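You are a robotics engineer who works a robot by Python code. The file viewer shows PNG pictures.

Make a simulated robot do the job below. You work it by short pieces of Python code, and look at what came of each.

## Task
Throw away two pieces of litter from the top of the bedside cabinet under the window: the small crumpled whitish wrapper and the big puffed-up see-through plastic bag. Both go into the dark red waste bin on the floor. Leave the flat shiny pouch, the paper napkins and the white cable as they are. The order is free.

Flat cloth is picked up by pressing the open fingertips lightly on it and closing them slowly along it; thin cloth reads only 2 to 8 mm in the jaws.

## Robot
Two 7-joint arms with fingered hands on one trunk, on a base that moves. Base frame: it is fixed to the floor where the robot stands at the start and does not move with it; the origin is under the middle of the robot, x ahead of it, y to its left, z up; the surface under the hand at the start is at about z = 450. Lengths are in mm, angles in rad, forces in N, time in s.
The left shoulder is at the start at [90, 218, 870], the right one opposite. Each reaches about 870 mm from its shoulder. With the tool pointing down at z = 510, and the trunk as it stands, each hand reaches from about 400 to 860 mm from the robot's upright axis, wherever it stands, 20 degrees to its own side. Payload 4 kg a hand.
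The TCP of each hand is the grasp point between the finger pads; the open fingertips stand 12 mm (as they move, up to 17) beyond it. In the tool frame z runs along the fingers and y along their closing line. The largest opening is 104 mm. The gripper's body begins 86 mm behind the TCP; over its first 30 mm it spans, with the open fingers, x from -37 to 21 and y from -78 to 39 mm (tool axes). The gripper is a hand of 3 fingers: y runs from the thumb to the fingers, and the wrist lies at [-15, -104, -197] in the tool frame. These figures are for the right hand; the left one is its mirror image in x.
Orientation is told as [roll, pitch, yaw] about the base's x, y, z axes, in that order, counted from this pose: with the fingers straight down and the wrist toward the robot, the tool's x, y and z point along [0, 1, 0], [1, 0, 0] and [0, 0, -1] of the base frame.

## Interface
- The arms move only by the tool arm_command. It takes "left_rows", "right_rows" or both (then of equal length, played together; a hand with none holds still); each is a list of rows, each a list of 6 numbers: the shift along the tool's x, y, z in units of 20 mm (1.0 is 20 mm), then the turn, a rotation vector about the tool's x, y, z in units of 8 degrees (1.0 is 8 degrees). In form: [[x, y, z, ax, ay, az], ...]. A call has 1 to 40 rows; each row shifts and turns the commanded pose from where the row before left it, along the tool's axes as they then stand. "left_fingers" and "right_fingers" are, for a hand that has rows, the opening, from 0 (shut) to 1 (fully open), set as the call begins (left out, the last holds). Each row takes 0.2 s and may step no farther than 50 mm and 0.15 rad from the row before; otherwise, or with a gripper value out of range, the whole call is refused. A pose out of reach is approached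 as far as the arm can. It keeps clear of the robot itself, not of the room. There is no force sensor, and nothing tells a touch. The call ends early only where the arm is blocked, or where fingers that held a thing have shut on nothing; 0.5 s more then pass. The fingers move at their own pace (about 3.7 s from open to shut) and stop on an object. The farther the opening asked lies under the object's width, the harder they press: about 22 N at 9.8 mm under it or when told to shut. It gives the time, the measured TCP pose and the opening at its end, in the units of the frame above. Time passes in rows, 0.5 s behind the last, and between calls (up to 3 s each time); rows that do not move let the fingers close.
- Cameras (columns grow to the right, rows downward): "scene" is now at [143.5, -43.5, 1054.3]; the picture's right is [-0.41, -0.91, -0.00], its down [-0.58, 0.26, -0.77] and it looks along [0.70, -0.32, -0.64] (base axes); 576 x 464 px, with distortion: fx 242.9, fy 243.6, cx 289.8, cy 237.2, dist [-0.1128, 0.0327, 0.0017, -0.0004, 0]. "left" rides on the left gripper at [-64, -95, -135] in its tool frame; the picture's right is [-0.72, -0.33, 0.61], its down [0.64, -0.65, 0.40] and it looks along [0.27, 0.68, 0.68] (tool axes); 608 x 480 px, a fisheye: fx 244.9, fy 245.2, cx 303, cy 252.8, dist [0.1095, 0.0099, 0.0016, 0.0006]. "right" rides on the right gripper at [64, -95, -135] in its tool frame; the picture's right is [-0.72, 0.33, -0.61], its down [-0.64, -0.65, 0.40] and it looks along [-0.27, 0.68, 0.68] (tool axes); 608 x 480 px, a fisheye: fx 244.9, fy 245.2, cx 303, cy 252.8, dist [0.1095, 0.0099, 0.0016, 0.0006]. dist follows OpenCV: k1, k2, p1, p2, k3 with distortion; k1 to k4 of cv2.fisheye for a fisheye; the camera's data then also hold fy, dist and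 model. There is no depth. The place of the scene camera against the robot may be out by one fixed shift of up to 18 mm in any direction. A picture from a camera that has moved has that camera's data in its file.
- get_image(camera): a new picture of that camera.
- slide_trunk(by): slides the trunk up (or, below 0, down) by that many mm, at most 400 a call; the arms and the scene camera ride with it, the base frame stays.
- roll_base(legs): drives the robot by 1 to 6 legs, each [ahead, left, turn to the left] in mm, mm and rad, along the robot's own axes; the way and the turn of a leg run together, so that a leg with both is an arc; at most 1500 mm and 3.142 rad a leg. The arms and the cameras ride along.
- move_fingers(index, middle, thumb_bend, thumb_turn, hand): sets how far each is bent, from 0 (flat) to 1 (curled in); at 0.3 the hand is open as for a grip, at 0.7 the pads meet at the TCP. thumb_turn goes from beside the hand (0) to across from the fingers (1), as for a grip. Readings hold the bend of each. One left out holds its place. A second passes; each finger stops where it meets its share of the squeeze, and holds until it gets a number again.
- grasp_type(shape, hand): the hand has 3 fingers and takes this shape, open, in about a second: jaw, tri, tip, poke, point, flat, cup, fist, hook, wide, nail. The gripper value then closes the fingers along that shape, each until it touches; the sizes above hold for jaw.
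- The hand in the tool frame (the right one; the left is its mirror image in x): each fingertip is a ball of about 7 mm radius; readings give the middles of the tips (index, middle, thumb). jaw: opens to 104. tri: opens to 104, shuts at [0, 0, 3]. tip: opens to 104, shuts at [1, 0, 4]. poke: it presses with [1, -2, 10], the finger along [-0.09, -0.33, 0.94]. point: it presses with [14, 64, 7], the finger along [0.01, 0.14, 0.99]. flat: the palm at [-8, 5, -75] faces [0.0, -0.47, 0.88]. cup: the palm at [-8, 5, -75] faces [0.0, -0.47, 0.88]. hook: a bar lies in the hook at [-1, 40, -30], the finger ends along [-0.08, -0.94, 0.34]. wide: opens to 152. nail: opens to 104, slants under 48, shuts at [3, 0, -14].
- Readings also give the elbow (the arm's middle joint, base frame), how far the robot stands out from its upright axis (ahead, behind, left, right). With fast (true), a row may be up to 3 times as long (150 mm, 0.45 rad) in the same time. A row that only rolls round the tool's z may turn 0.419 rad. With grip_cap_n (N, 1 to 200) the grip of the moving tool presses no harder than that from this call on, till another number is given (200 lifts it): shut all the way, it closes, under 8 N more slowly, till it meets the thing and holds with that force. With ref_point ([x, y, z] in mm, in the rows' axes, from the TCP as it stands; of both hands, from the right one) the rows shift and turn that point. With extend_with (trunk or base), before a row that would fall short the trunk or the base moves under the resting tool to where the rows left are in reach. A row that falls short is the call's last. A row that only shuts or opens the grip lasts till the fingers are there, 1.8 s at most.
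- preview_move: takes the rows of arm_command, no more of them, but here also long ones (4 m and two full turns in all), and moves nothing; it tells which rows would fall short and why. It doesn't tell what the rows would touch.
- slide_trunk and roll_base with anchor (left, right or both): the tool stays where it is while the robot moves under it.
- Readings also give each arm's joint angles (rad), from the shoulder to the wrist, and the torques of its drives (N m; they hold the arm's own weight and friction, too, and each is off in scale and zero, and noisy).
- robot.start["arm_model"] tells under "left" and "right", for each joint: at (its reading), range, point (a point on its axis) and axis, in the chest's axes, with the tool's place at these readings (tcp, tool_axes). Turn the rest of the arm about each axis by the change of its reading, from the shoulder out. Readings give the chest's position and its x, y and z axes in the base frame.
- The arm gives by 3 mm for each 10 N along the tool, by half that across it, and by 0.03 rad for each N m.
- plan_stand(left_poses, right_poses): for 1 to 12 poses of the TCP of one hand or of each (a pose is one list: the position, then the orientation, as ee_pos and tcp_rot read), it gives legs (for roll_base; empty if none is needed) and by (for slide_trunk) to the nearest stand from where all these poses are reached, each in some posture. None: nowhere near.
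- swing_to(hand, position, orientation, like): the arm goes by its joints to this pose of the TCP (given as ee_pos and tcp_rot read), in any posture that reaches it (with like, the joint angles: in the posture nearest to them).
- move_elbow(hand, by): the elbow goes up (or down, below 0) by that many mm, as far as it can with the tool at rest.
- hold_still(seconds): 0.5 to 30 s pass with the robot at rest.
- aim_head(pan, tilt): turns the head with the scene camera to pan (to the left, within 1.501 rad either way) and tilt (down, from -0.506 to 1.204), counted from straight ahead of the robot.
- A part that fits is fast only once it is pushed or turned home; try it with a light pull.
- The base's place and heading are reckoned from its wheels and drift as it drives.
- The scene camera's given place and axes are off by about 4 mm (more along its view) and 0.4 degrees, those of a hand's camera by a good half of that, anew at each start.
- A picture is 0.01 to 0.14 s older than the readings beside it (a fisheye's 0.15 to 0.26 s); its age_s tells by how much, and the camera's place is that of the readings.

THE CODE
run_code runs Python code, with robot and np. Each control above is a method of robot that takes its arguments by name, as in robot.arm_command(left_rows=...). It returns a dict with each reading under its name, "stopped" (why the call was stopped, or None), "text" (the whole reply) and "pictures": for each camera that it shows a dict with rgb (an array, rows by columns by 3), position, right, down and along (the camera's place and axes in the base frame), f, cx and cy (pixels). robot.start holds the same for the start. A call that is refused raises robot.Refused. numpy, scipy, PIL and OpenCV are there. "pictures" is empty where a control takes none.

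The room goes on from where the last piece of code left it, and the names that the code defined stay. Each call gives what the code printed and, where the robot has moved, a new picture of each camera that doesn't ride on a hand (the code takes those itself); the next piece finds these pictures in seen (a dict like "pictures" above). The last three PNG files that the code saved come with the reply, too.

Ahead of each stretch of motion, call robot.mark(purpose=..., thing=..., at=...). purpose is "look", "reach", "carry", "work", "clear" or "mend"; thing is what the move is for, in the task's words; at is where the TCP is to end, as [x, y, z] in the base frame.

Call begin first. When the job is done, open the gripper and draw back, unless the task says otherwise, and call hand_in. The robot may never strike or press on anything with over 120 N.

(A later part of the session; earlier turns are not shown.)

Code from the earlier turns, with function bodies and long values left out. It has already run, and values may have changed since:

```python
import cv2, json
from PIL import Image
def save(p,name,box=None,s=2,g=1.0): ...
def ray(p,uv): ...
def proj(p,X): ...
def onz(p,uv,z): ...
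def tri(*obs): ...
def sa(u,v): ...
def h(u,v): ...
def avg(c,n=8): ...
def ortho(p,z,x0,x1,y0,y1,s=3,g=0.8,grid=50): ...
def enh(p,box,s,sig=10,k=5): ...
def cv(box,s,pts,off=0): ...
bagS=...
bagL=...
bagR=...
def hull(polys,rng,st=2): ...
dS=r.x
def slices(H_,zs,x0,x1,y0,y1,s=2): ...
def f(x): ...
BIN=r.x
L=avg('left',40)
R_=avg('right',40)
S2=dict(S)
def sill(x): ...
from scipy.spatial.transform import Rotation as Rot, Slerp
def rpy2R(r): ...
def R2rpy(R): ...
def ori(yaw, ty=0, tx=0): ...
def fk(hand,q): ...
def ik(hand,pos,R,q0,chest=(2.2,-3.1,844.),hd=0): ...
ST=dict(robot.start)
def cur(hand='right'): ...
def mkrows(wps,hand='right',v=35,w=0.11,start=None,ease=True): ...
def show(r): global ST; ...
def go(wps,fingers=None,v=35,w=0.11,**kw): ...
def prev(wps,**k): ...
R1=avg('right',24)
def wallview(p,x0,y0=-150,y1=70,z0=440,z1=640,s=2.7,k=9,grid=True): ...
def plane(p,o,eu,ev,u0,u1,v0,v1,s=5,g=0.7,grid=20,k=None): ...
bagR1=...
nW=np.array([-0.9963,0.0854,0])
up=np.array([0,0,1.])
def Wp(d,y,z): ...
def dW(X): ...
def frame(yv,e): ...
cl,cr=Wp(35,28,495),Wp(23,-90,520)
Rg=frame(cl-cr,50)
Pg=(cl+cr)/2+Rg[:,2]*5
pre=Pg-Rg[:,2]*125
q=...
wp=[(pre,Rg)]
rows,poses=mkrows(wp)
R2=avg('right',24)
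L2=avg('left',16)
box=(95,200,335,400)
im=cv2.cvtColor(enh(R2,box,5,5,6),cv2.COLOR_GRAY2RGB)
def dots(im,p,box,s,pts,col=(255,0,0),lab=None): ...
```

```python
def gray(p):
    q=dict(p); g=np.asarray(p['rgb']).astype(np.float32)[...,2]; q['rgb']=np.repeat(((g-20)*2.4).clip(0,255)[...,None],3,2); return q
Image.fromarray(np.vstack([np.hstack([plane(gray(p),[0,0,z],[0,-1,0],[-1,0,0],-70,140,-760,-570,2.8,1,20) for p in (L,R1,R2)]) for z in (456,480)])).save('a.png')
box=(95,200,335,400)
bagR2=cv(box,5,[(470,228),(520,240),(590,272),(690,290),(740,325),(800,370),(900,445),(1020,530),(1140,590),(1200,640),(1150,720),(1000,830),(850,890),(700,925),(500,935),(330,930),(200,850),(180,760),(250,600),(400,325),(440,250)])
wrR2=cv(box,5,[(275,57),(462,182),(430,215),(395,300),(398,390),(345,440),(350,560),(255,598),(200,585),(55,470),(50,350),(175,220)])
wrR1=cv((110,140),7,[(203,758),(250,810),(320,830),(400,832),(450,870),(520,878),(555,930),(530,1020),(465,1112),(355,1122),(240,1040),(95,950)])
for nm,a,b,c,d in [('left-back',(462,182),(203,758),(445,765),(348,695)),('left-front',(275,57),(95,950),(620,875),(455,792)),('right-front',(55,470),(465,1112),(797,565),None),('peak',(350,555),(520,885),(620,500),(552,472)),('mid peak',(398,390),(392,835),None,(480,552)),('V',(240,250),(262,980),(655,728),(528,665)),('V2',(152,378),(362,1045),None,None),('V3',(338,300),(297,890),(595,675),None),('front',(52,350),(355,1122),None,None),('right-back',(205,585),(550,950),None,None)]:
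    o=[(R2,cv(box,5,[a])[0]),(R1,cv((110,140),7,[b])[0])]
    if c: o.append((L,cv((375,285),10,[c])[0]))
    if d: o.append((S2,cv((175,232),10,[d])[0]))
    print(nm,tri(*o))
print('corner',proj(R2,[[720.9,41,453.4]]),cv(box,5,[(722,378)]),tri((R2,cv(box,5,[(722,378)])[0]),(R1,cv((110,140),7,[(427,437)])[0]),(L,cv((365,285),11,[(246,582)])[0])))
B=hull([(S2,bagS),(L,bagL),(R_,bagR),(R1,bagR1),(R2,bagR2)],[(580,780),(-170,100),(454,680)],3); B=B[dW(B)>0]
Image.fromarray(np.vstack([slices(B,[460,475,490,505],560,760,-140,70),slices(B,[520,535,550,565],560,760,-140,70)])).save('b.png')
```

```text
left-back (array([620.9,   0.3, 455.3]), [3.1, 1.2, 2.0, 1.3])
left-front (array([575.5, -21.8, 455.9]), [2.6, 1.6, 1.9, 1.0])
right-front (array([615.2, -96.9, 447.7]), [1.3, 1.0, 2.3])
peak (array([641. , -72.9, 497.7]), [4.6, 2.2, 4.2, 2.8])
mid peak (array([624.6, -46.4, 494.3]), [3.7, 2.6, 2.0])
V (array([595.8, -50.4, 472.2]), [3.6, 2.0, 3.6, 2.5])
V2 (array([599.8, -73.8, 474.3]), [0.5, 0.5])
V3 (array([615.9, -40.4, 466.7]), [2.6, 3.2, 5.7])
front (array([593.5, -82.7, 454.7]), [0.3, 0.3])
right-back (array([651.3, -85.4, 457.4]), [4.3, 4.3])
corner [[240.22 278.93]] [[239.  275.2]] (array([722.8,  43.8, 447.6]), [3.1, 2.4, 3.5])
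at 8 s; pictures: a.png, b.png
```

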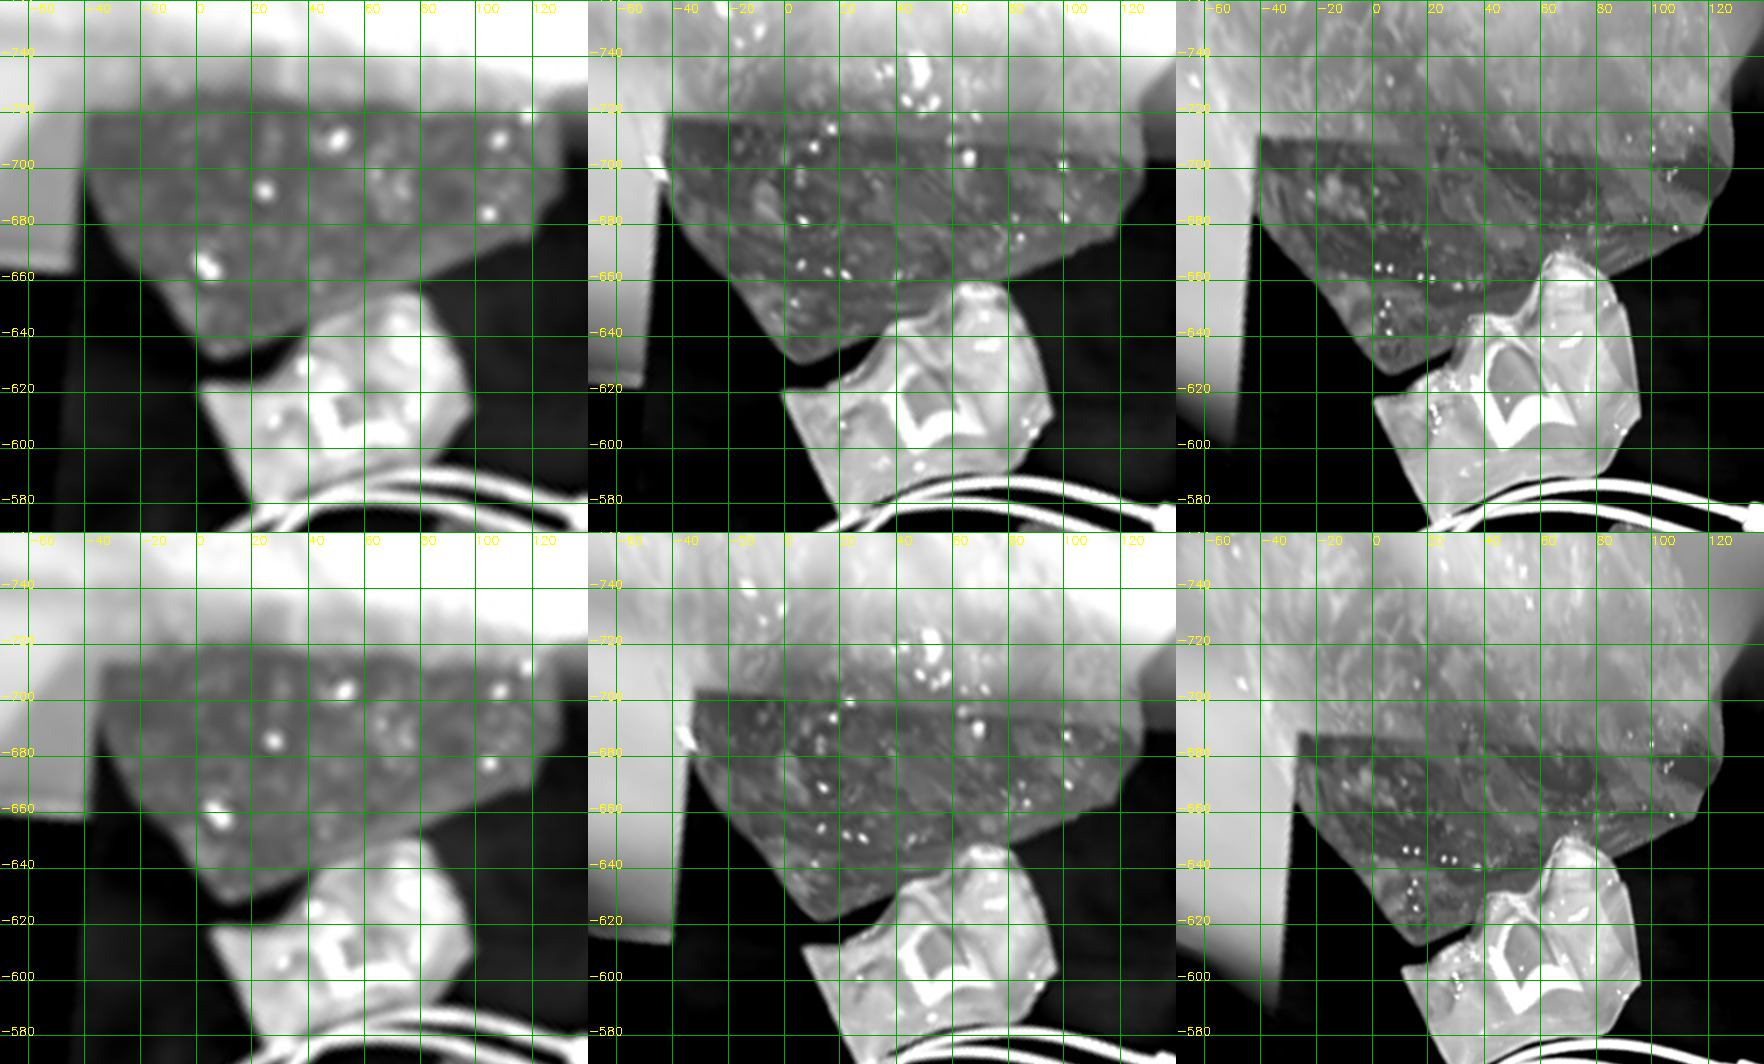

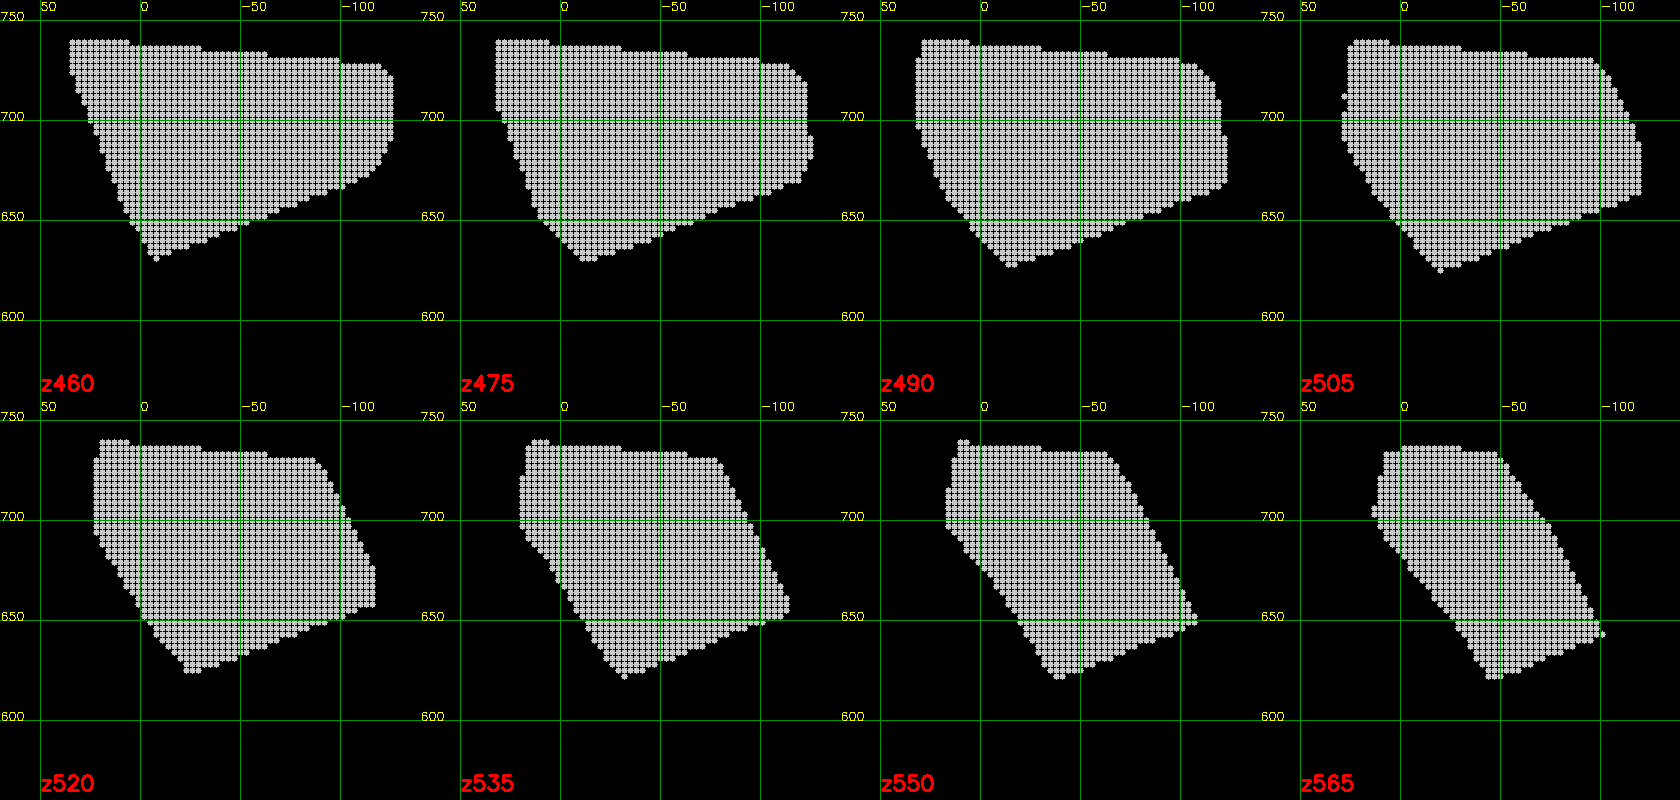

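```python
cl,cr=Wp(33,30,488),Wp(19,-93,512)
Rg=frame(cl-cr,50); Pg=(cl+cr)/2+Rg[:,2]*3
print(Pg,'cam',Pg+Rg@[64,-95,-135],'wrist',Pg+Rg@[-15,-104,-197])
for t in ([6,83,-14],[-11,83,-13],[0,-84,-14],[6,70,-3],[-11,70,-3],[0,-70,-4]): X=Pg+Rg@t; print(X,dW(X).round(1))
robot.mark(purpose='reach',thing='big puffed-up see-through plastic bag',at=[float(x) for x in Pg])
go([(Pg,Rg)],v=16)
R3=avg('right',16); L3=avg('left',16); S3=avg('scene',4)
save(R3,'a.png',None,2,0.8); save(L3,'b.png',(340,240,520,420),5,0.8); save(S3,'c.png',(160,200,320,330),6,0.8)
```

```text
[711.73 -31.89 497.74] cam [ 578.46 -116.91  577.46] wrist [ 599.14 -106.35  675.58]
[695.84  50.49 488.63] 46.8
[709.47  52.81 498.56] 33.4
[ 705.03 -112.5   524.37] 23.7
[703.28  36.31 482.83] 38.2
[716.28  38.76 493.51] 25.5
[ 711.09 -100.05  514.15] 18.8
stopped None
clock 11.1
right_ee_pos [712.3, -31.5, 497.9]
right_tcp_rot [-0.697, 0.189, 1.603]
right_grip_width 151.7
right_bend [0.14, 0.16, 0.0, 1.0]
right_fingertips [[6.1, 83.3, -14.3], [-10.9, 83.2, -13.3], [0.6, -84.1, -14.5]]
right_joint angles [1.068, 0.583, -1.175, 1.262, 1.147, -0.634, -1.002]
right_joint torques [17.13, 3.77, 6.57, 2.07, 0.16, 0.72, 0.12]
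right_elbow [370.4, -325.9, 738.5]
robot x, y, heading [-3.7, -1.4, -0.001]
chest position [3.1, -1.0, 846.1]
left_ee_pos [609.9, -49.4, 978.9]
right std 1.8283468863472665
left std 3.3937500128327778
scene std 0.6013140526231232
at 11 s; pictures: scene, a.png, b.png, c.png
```

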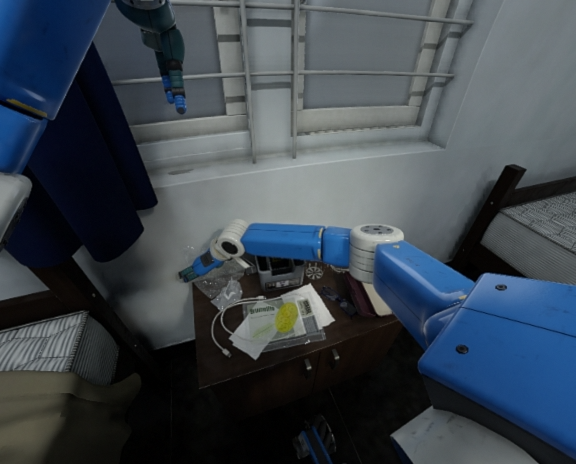

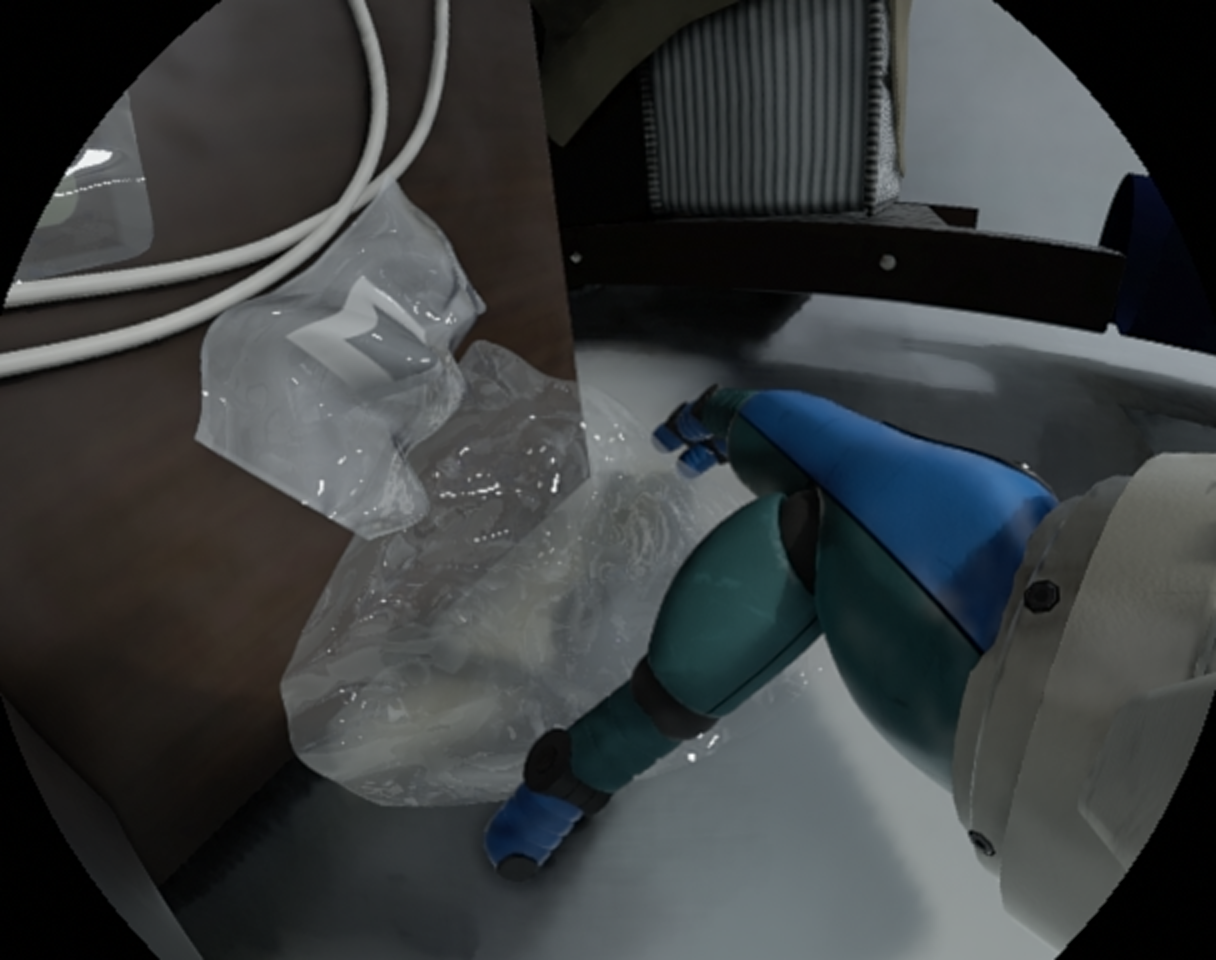

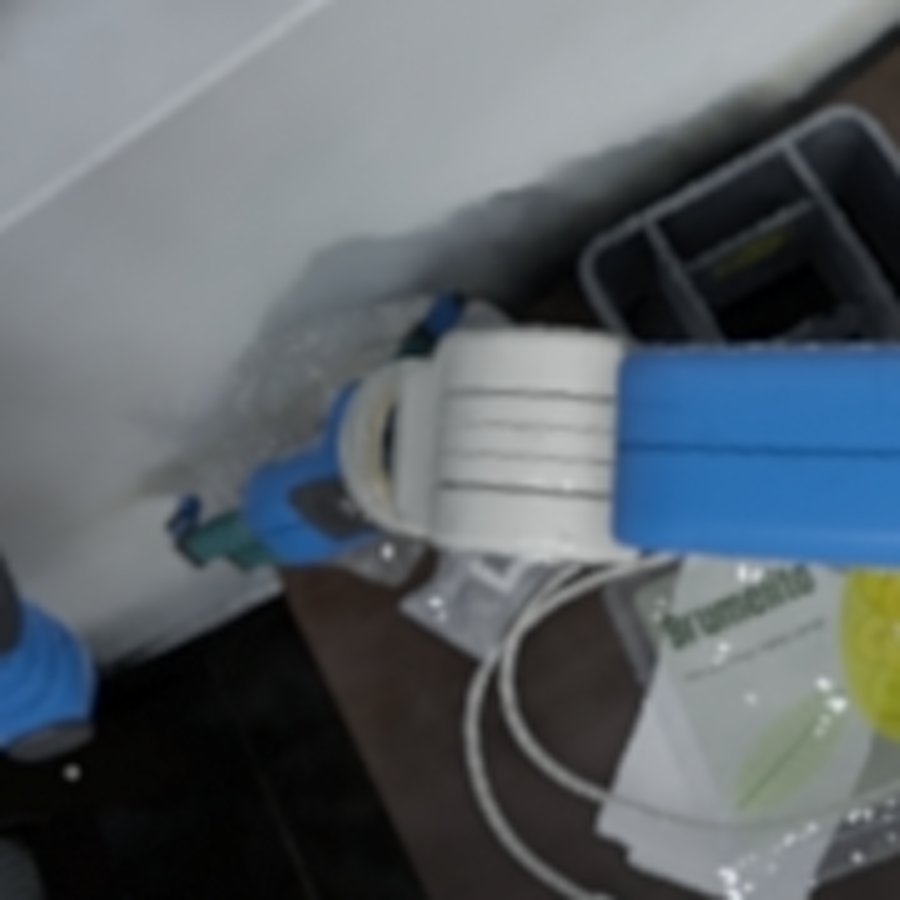

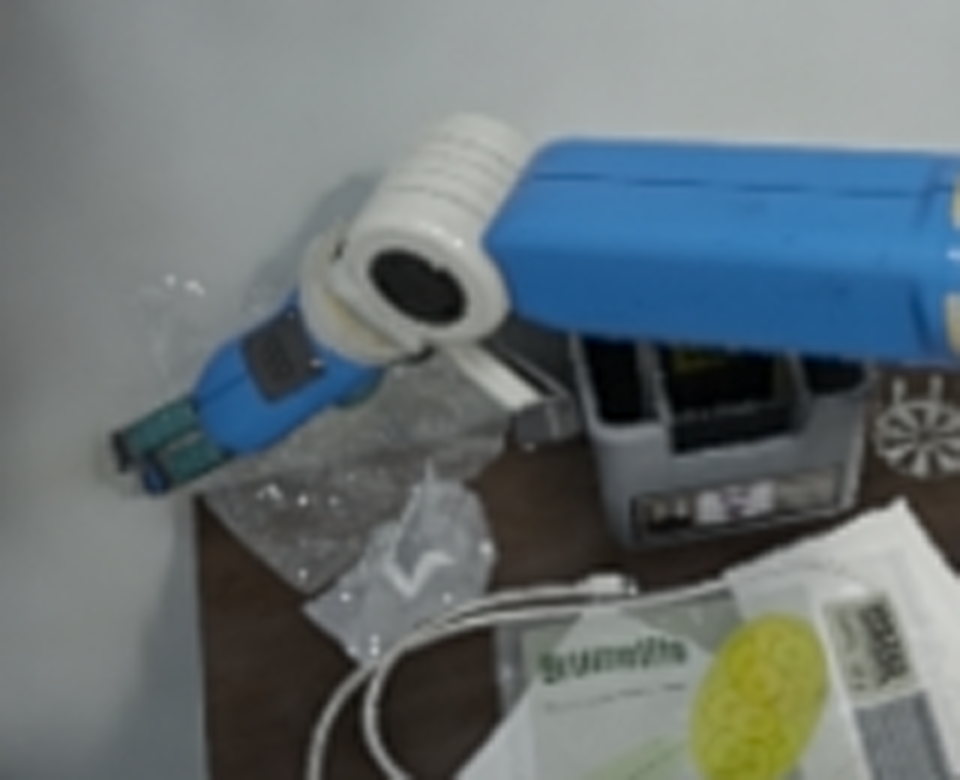

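```python
Z=[0.]*6
show(robot.arm_command(right_rows=[Z],right_fingers=0.0,grip_cap_n=8))
R4=avg('right',12); L4=avg('left',12); S4=avg('scene',4)
save(R4,'a.png',None,2,0.8); save(L4,'b.png',(340,240,520,420),5,0.8); save(S4,'c.png',(160,200,320,330),6,0.8)
```

```text
stopped None
clock 16.7
right_ee_pos [712.4, -31.4, 498.2]
right_tcp_rot [-0.697, 0.189, 1.603]
right_grip_width 0.0
right_bend [0.7, 0.71, 0.69, 1.0]
right_fingertips [[7.2, 2.9, 3.8], [-11.3, 2.0, 3.6], [0.1, -10.5, 4.0]]
right_joint angles [1.068, 0.585, -1.175, 1.262, 1.147, -0.634, -1.0]
right_joint torques [16.77, 4.69, 5.77, 1.88, 0.11, 0.7, 0.1]
right_elbow [370.4, -325.9, 738.5]
robot x, y, heading [-3.7, -1.4, -0.001]
chest position [3.1, -0.9, 846.1]
left_ee_pos [609.9, -49.4, 978.9]
right std 3.6967152787520927
left std 3.3382306953658936
scene std 0.6015861315193209
at 18 s; pictures: scene, a.png, b.png, c.png
```

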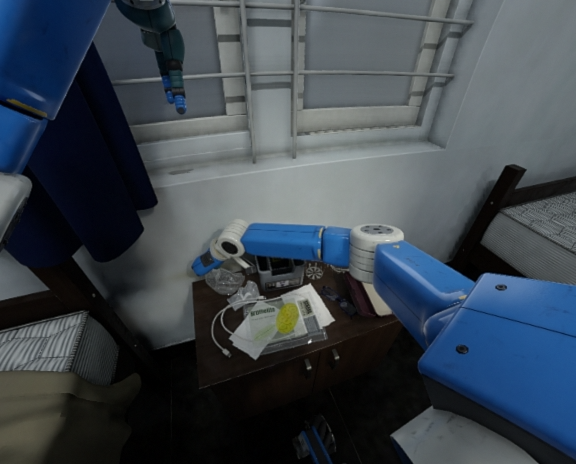

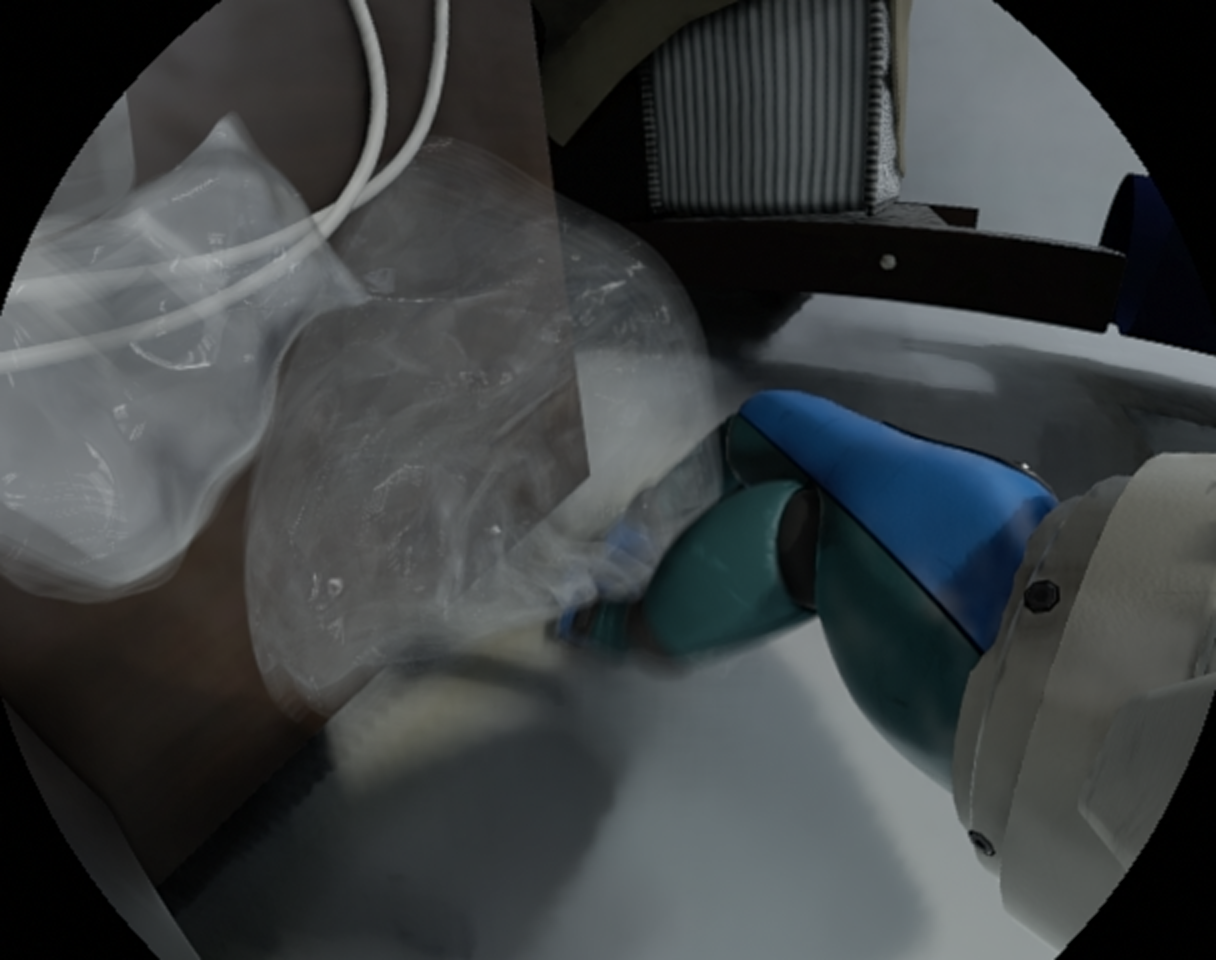

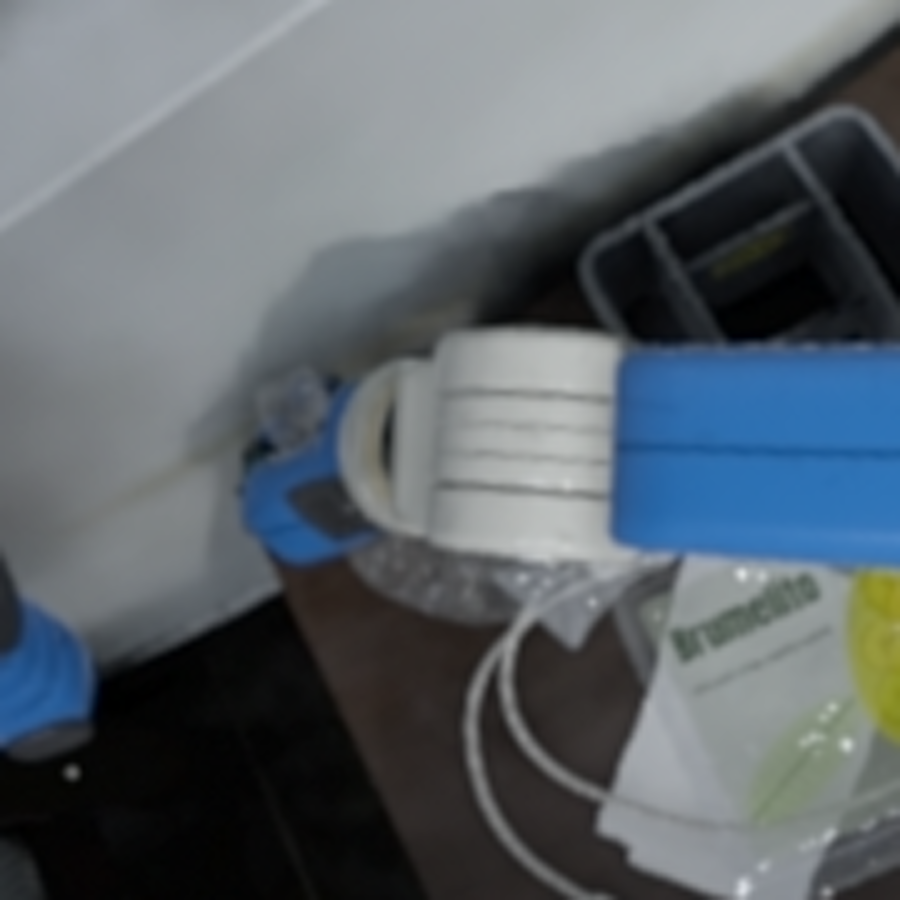

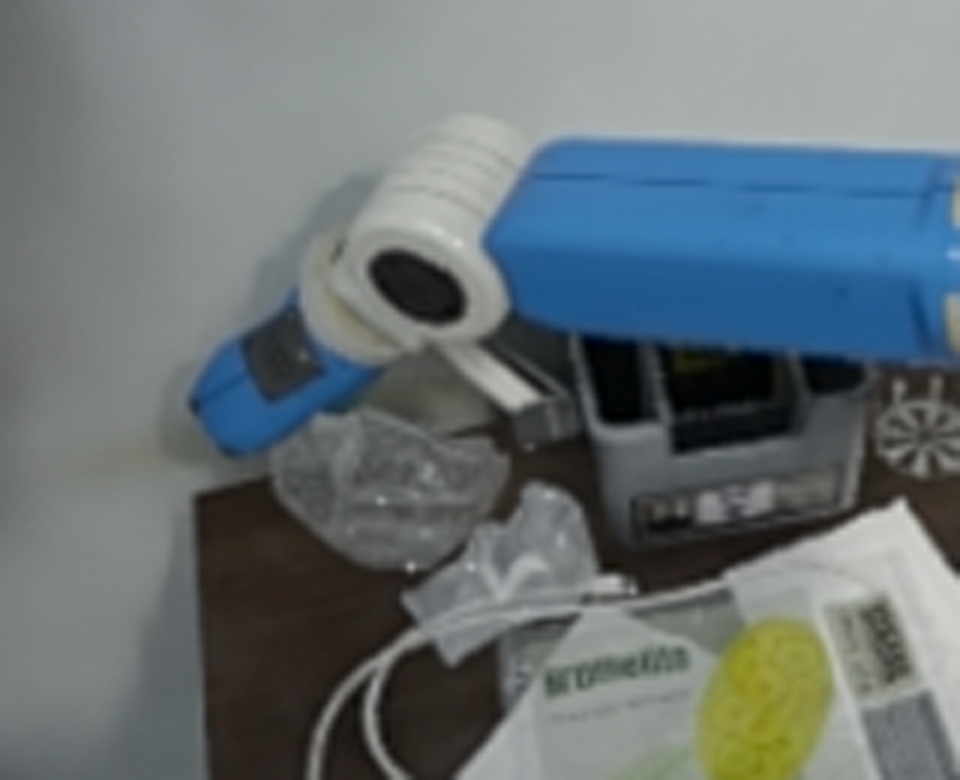

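```python
p,R=cur()
tgt=np.array([630,-55,660.])
robot.mark(purpose='carry',thing='big puffed-up see-through plastic bag',at=[float(x) for x in tgt])
go([(p+[-15,0,60],R),(tgt,R)],v=18)
def snap():
    return [robot.get_image(camera=c)['pictures'][c] for c in ('right','left','scene')]
R5,L5,S5=snap()
save(R5,'a.png',None,2,0.8); save(L5,'b.png',(300,200,600,480),3,0.8); save(S5,'c.png',(140,160,360,370),5,0.8)
```

```text
stopped None
clock 20.6
right_ee_pos [628.2, -54.0, 659.8]
right_tcp_rot [-0.697, 0.187, 1.603]
right_grip_width 0.0
right_bend [0.71, 0.72, 0.7, 1.0]
right_fingertips [[6.0, -1.9, 3.7], [-11.4, -0.2, 3.6], [-2.3, -6.8, 4.0]]
right_joint angles [1.175, 0.916, -1.049, 1.841, 1.155, -0.927, -0.688]
right_joint torques [15.06, 5.18, 7.38, 0.77, 0.07, 0.51, 0.04]
right_elbow [349.3, -407.4, 818.4]
robot x, y, heading [-3.7, -1.4, -0.001]
chest position [2.8, -1.3, 845.0]
left_ee_pos [609.8, -49.7, 978.9]
at 21 s; pictures: scene, a.png, b.png, c.png
```

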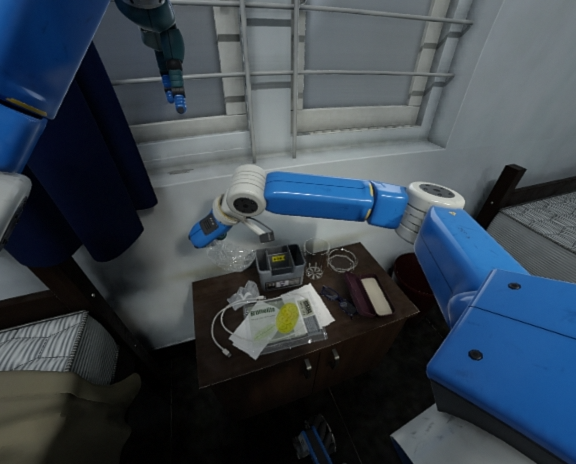

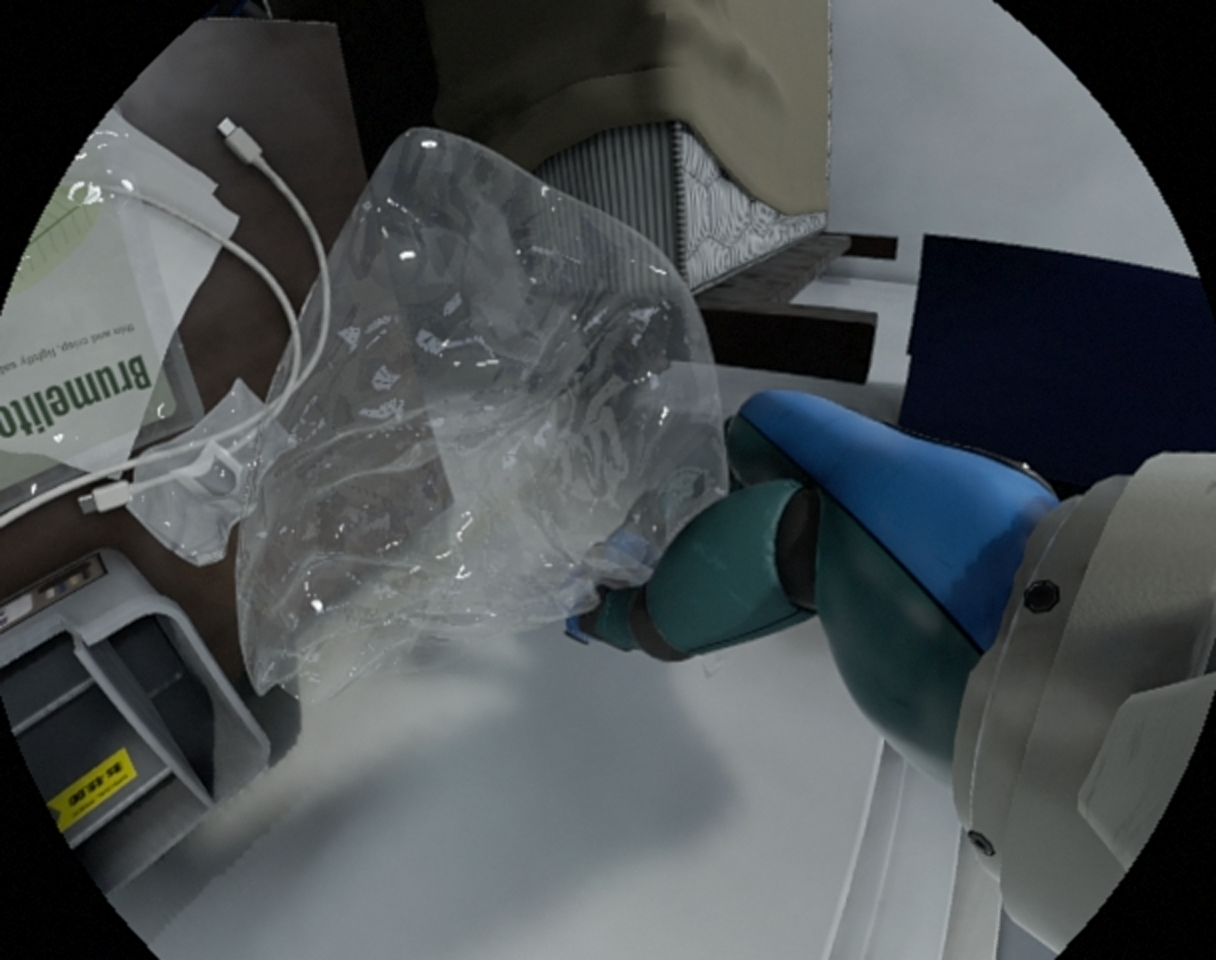

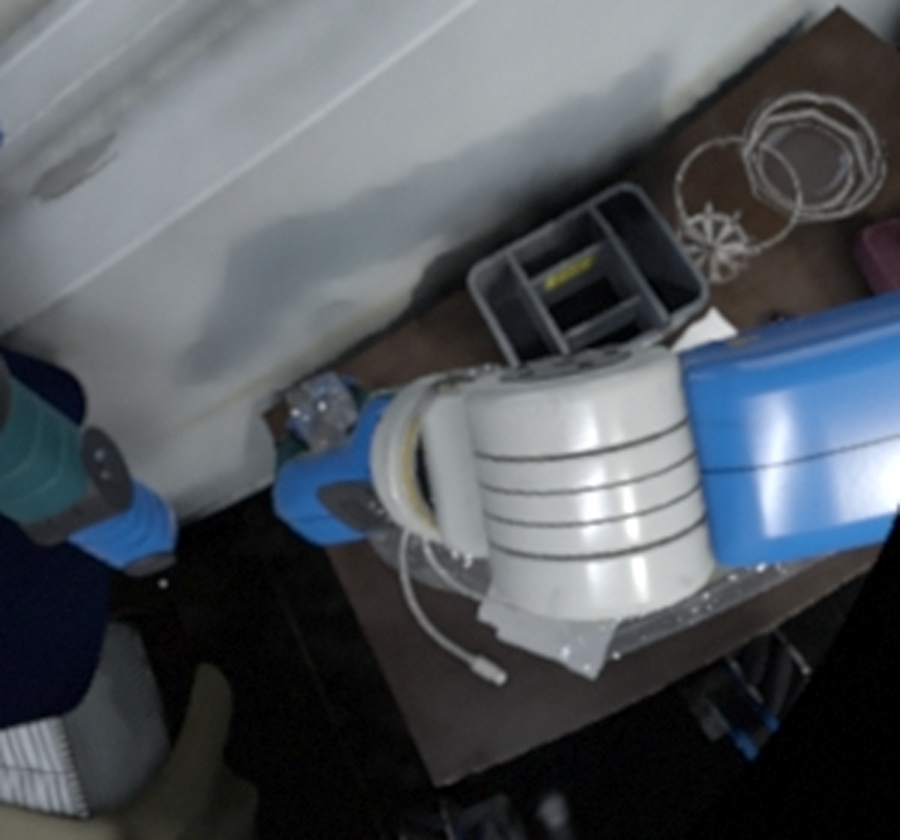

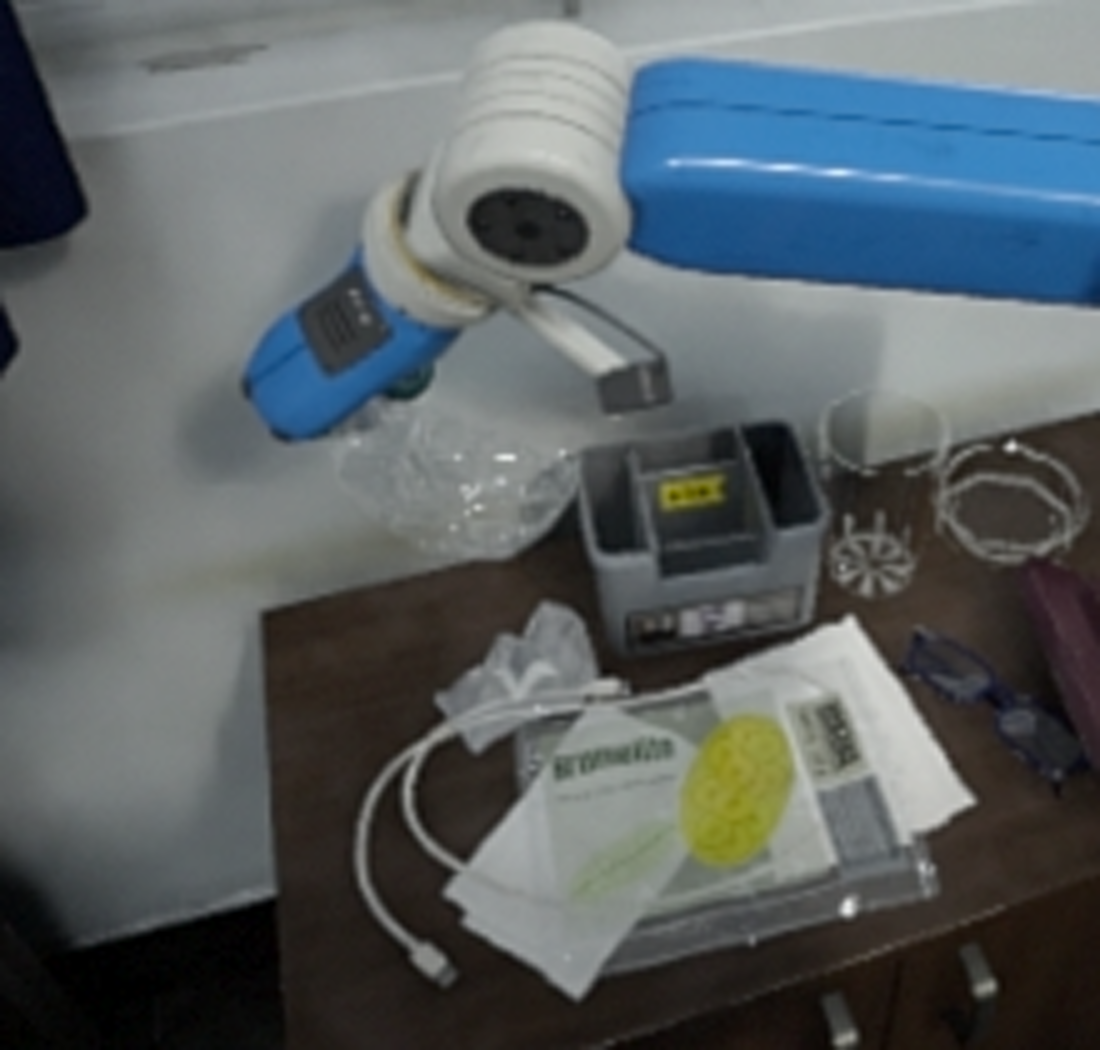

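```python
def fixS(p): q=dict(p); q['position']=p['position']+dS; return q
pR=cv((0,0),2,[(420,125),(500,155),(640,235),(700,310),(728,490),(660,570),(570,620),(430,640),(320,700),(255,690),(235,570),(270,380),(370,180)])
pS=cv((140,160),5,[(330,460),(300,380),(380,340),(470,410),(585,450),(570,510),(510,558),(430,555),(370,515)])
H=hull([(R5,pR),(fixS(S5),pS)],[(450,750),(-220,80),(480,760)],4)
p,R=cur(); Ht=(H-p)@R
print(H.min(0),H.max(0),H.mean(0)); print(Ht.min(0),Ht.max(0),Ht.mean(0))
pS4=cv((160,200),6,[(270,470),(260,380),(340,360),(440,430),(510,450),(500,500),(440,565),(360,565),(300,520)])
H4=np.array([712.4,-31.4,498.2])+Ht@R.T
m=np.array([cv2.pointPolygonTest(pS4.astype(np.float32),tuple(map(float,u)),True)>-2 for u in proj(fixS(S4),H4)])&(H4[:,2]>440)&(dW(H4)>0)
Ht=Ht[m]; print(Ht.min(0),Ht.max(0),Ht.mean(0)); Hw=Ht@R.T; print(Hw.min(0),Hw.max(0),Hw.mean(0))
Image.fromarray(np.hstack([ortho(q,0,-300,800,-1300,100,0.6,0.45,100) for q in (R_,S2)])).save('a.png')
for yaw in (-50,-70,-90):
    Rb=Rot.from_euler('z',yaw,degrees=True).as_matrix()@R
    off=(Ht@Rb.T).mean(0); pb=np.r_[BIN[:2]-off[:2]*0.8,325]
    for by,dz in ((-200,0),(-230,0),(-200,-50)):
        q,e,pts=ik('right',pb,Rb,np.array(ST['right_joint angles']),np.array([2+0.0857*by,-2+by,845+dz])); print(yaw,by,dz,pb,q,round(e,1),pts[3].round(),pts[5].round(),'cam',(pb+Rb@[64,-95,-135]).round())
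```

```text
[ 490. -152.  480.] [746. -28. 724.] [621.42 -84.6  599.33]
[ -27.35  -84.74 -124.46] [ 97.63  44.08 218.65] [ 47.72 -18.6   44.91]
[ -17.39  -84.74 -124.46] [97.63 29.06 58.32] [ 49.48 -24.38 -30.01]
[-138.2  -90.   -55.8] [21.8 22.  64.2] [-56.35 -27.41  -4.06]
-50 -200 0 [ 584.09 -895.47  325.  ] [ 0.7   0.86 -1.62  0.19  0.25  0.5   0.53] 33.2 [ 250. -627.  684.] [ 434. -831.  516.] cam [ 433. -849.  404.]
-50 -230 0 [ 584.09 -895.47  325.  ] [ 0.71  0.83 -1.62  0.19  0.22  0.48  0.55] 17.1 [ 253. -650.  681.] [ 443. -844.  510.] cam [ 433. -849.  404.]
-50 -200 -50 [ 584.09 -895.47  325.  ] [ 0.75  0.92 -1.64  0.2   0.15  0.56  0.65] 10.3 [ 257. -637.  655.] [ 447. -849.  506.] cam [ 433. -849.  404.]
-70 -200 0 [ 574.34 -909.89  325.  ] [ 0.73  0.83 -1.72  0.19  0.12  0.25  0.98] 23.4 [ 258. -619.  682.] [ 449. -813.  512.] cam [ 448. -814.  404.]
-70 -230 0 [ 574.34 -909.89  325.  ] [ 0.75  0.8  -1.79  0.2   0.13  0.23  1.04] 7.8 [ 261. -641.  680.] [ 459. -825.  506.] cam [ 448. -814.  404.]
-70 -200 -50 [ 574.34 -909.89  325.  ] [ 0.82  0.93 -1.87  0.3   0.1   0.27  1.11] 0.5 [ 264. -638.  666.] [ 464. -830.  503.] cam [ 448. -814.  404.]
-90 -200 0 [ 560.24 -920.11  325.  ] [ 0.72  0.8  -1.34  0.19  1.51 -0.21 -0.54] 22.1 [ 267. -609.  682.] [ 467. -794.  512.] cam [ 474. -787.  404.]
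-90 -230 0 [ 560.24 -920.11  325.  ] [ 0.73  0.76 -1.25  0.2   1.26 -0.24 -0.38] 7.4 [ 270. -630.  679.] [ 478. -803.  506.] cam [ 474. -787.  404.]
-90 -200 -50 [ 560.24 -920.11  325.  ] [ 0.71  0.9  -1.03  0.35  1.14 -0.34 -0.45] 0.2 [ 260. -636.  656.] [ 484. -807.  503.] cam [ 474. -787.  404.]
at 21 s; pictures: a.png
```

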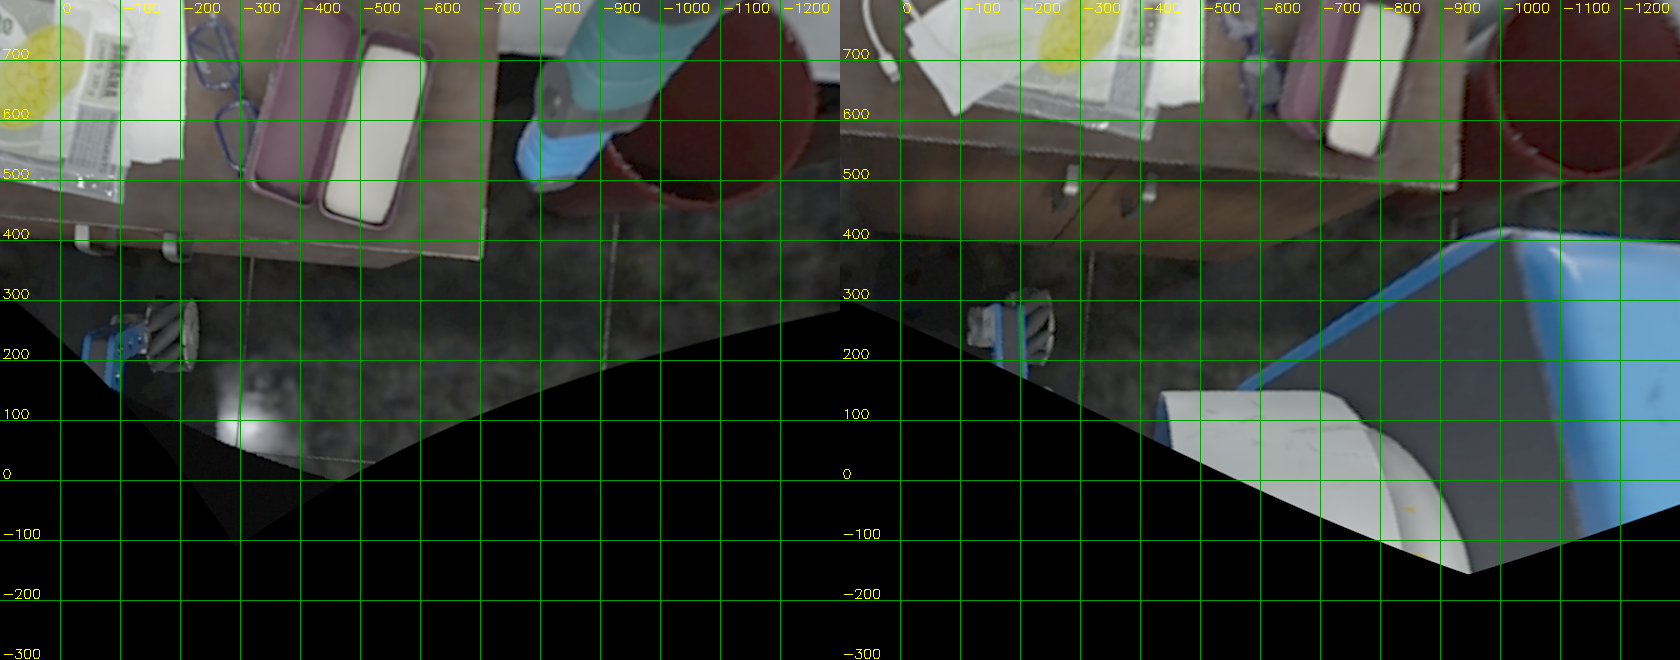

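```python
p,R=cur()
Rb=Rot.from_euler('z',-58,degrees=True).as_matrix()@R@Rot.from_euler('y',-15,degrees=True).as_matrix()
print(Rb); Hw=Ht@Rb.T; print(Hw.min(0),Hw.max(0),Hw.mean(0))
pb=np.array([562,-897,318.])
ch=np.array([-20,-262,845.])
q=np.array(ST['right_joint angles'])
for z in (660,500,318):
    q,e,pts=ik('right',[pb[0],pb[1],z],Rb,q,ch); print(q,round(e,1),pts[3].round(),pts[5].round())
Rm=Slerp([0,1],Rot.from_matrix(np.array([R,Rb])))(0.2).as_matrix()
wp=[((600,-160,705),Rm),((570,-620,700),Rb)]
prev(wp)
```

```text
[[-0.45  0.82  0.37]
 [ 0.39  0.55 -0.74]
 [-0.8  -0.19 -0.56]]
[-138.15  -52.1   -70.9 ] [ 36.52 101.84  36.23] [-53.    28.26 -18.32]
[ 0.75  1.78 -1.11  1.63  0.92 -0.38 -0.29] 0.0 [ 111. -795.  915.] [ 411. -814.  803.]
[ 0.34  1.42 -0.8   1.41  0.39 -0.32 -0.03] 0.0 [ 128. -793.  793.] [ 411. -814.  643.]
[ 0.34  0.85 -0.61  0.72  0.15 -0.01 -0.26] 0.0 [ 173. -708.  648.] [ 411. -814.  461.]
every row is in reach
right fingertips at the last pose, as now bent (base frame): [[567.0, -620.0, 697.0], [577.0, -626.0, 709.0], [567.0, -627.0, 704.0]]
at 21 s; pictures: scene
```

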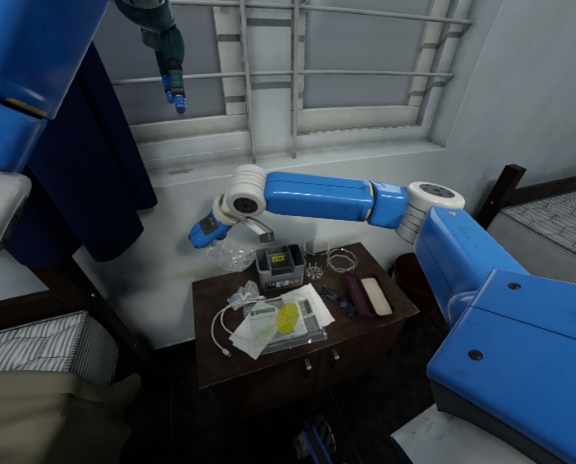

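```python
robot.mark(purpose='carry',thing='big puffed-up see-through plastic bag',at=[562.,-897.,318.])
go(wp,v=36)
if ST['stopped'] is None:
    show(robot.roll_base(legs=[[-20,-260,0]]))
R6,L6,S6=snap()
save(R6,'a.png',None,2,0.6); save(L6,'b.png',None,2,0.8); save(S6,'c.png',(100,140,460,380),3,0.6)
```

```text
stopped None
clock 24.9
right_ee_pos [570.8, -618.9, 702.2]
right_tcp_rot [-0.963, 0.194, 0.588]
right_grip_width 0.0
right_bend [0.71, 0.72, 0.7, 1.0]
right_fingertips [[6.0, -1.9, 3.7], [-11.4, -0.2, 3.6], [-2.3, -6.8, 4.0]]
right_joint angles [0.672, 1.881, -0.949, 1.749, 1.002, -0.463, -0.326]
right_joint torques [7.63, 11.85, 7.15, -1.68, -0.21, 0.35, 0.14]
right_elbow [111.5, -528.8, 940.2]
robot x, y, heading [-3.7, -1.4, -0.001]
chest position [2.6, -1.4, 843.6]
left_ee_pos [609.9, -49.6, 978.8]
stopped None
clock 27.2
right_ee_pos [550.1, -885.6, 701.8]
right_tcp_rot [-0.963, 0.193, 0.586]
right_grip_width 0.0
right_bend [0.71, 0.72, 0.7, 1.0]
right_fingertips [[6.0, -1.9, 3.7], [-11.4, -0.2, 3.6], [-2.3, -6.8, 4.0]]
right_joint angles [0.674, 1.881, -0.949, 1.749, 1.0, -0.464, -0.325]
right_joint torques [6.98, 11.89, 6.76, -2.33, -0.03, 0.5, 0.03]
right_elbow [87.8, -797.2, 940.0]
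robot x, y, heading [-19.7, -261.1, -0.005]
chest position [-17.0, -267.6, 844.8]
left_ee_pos [589.6, -315.7, 978.5]
at 27 s; pictures: scene, a.png, b.png, c.png
```

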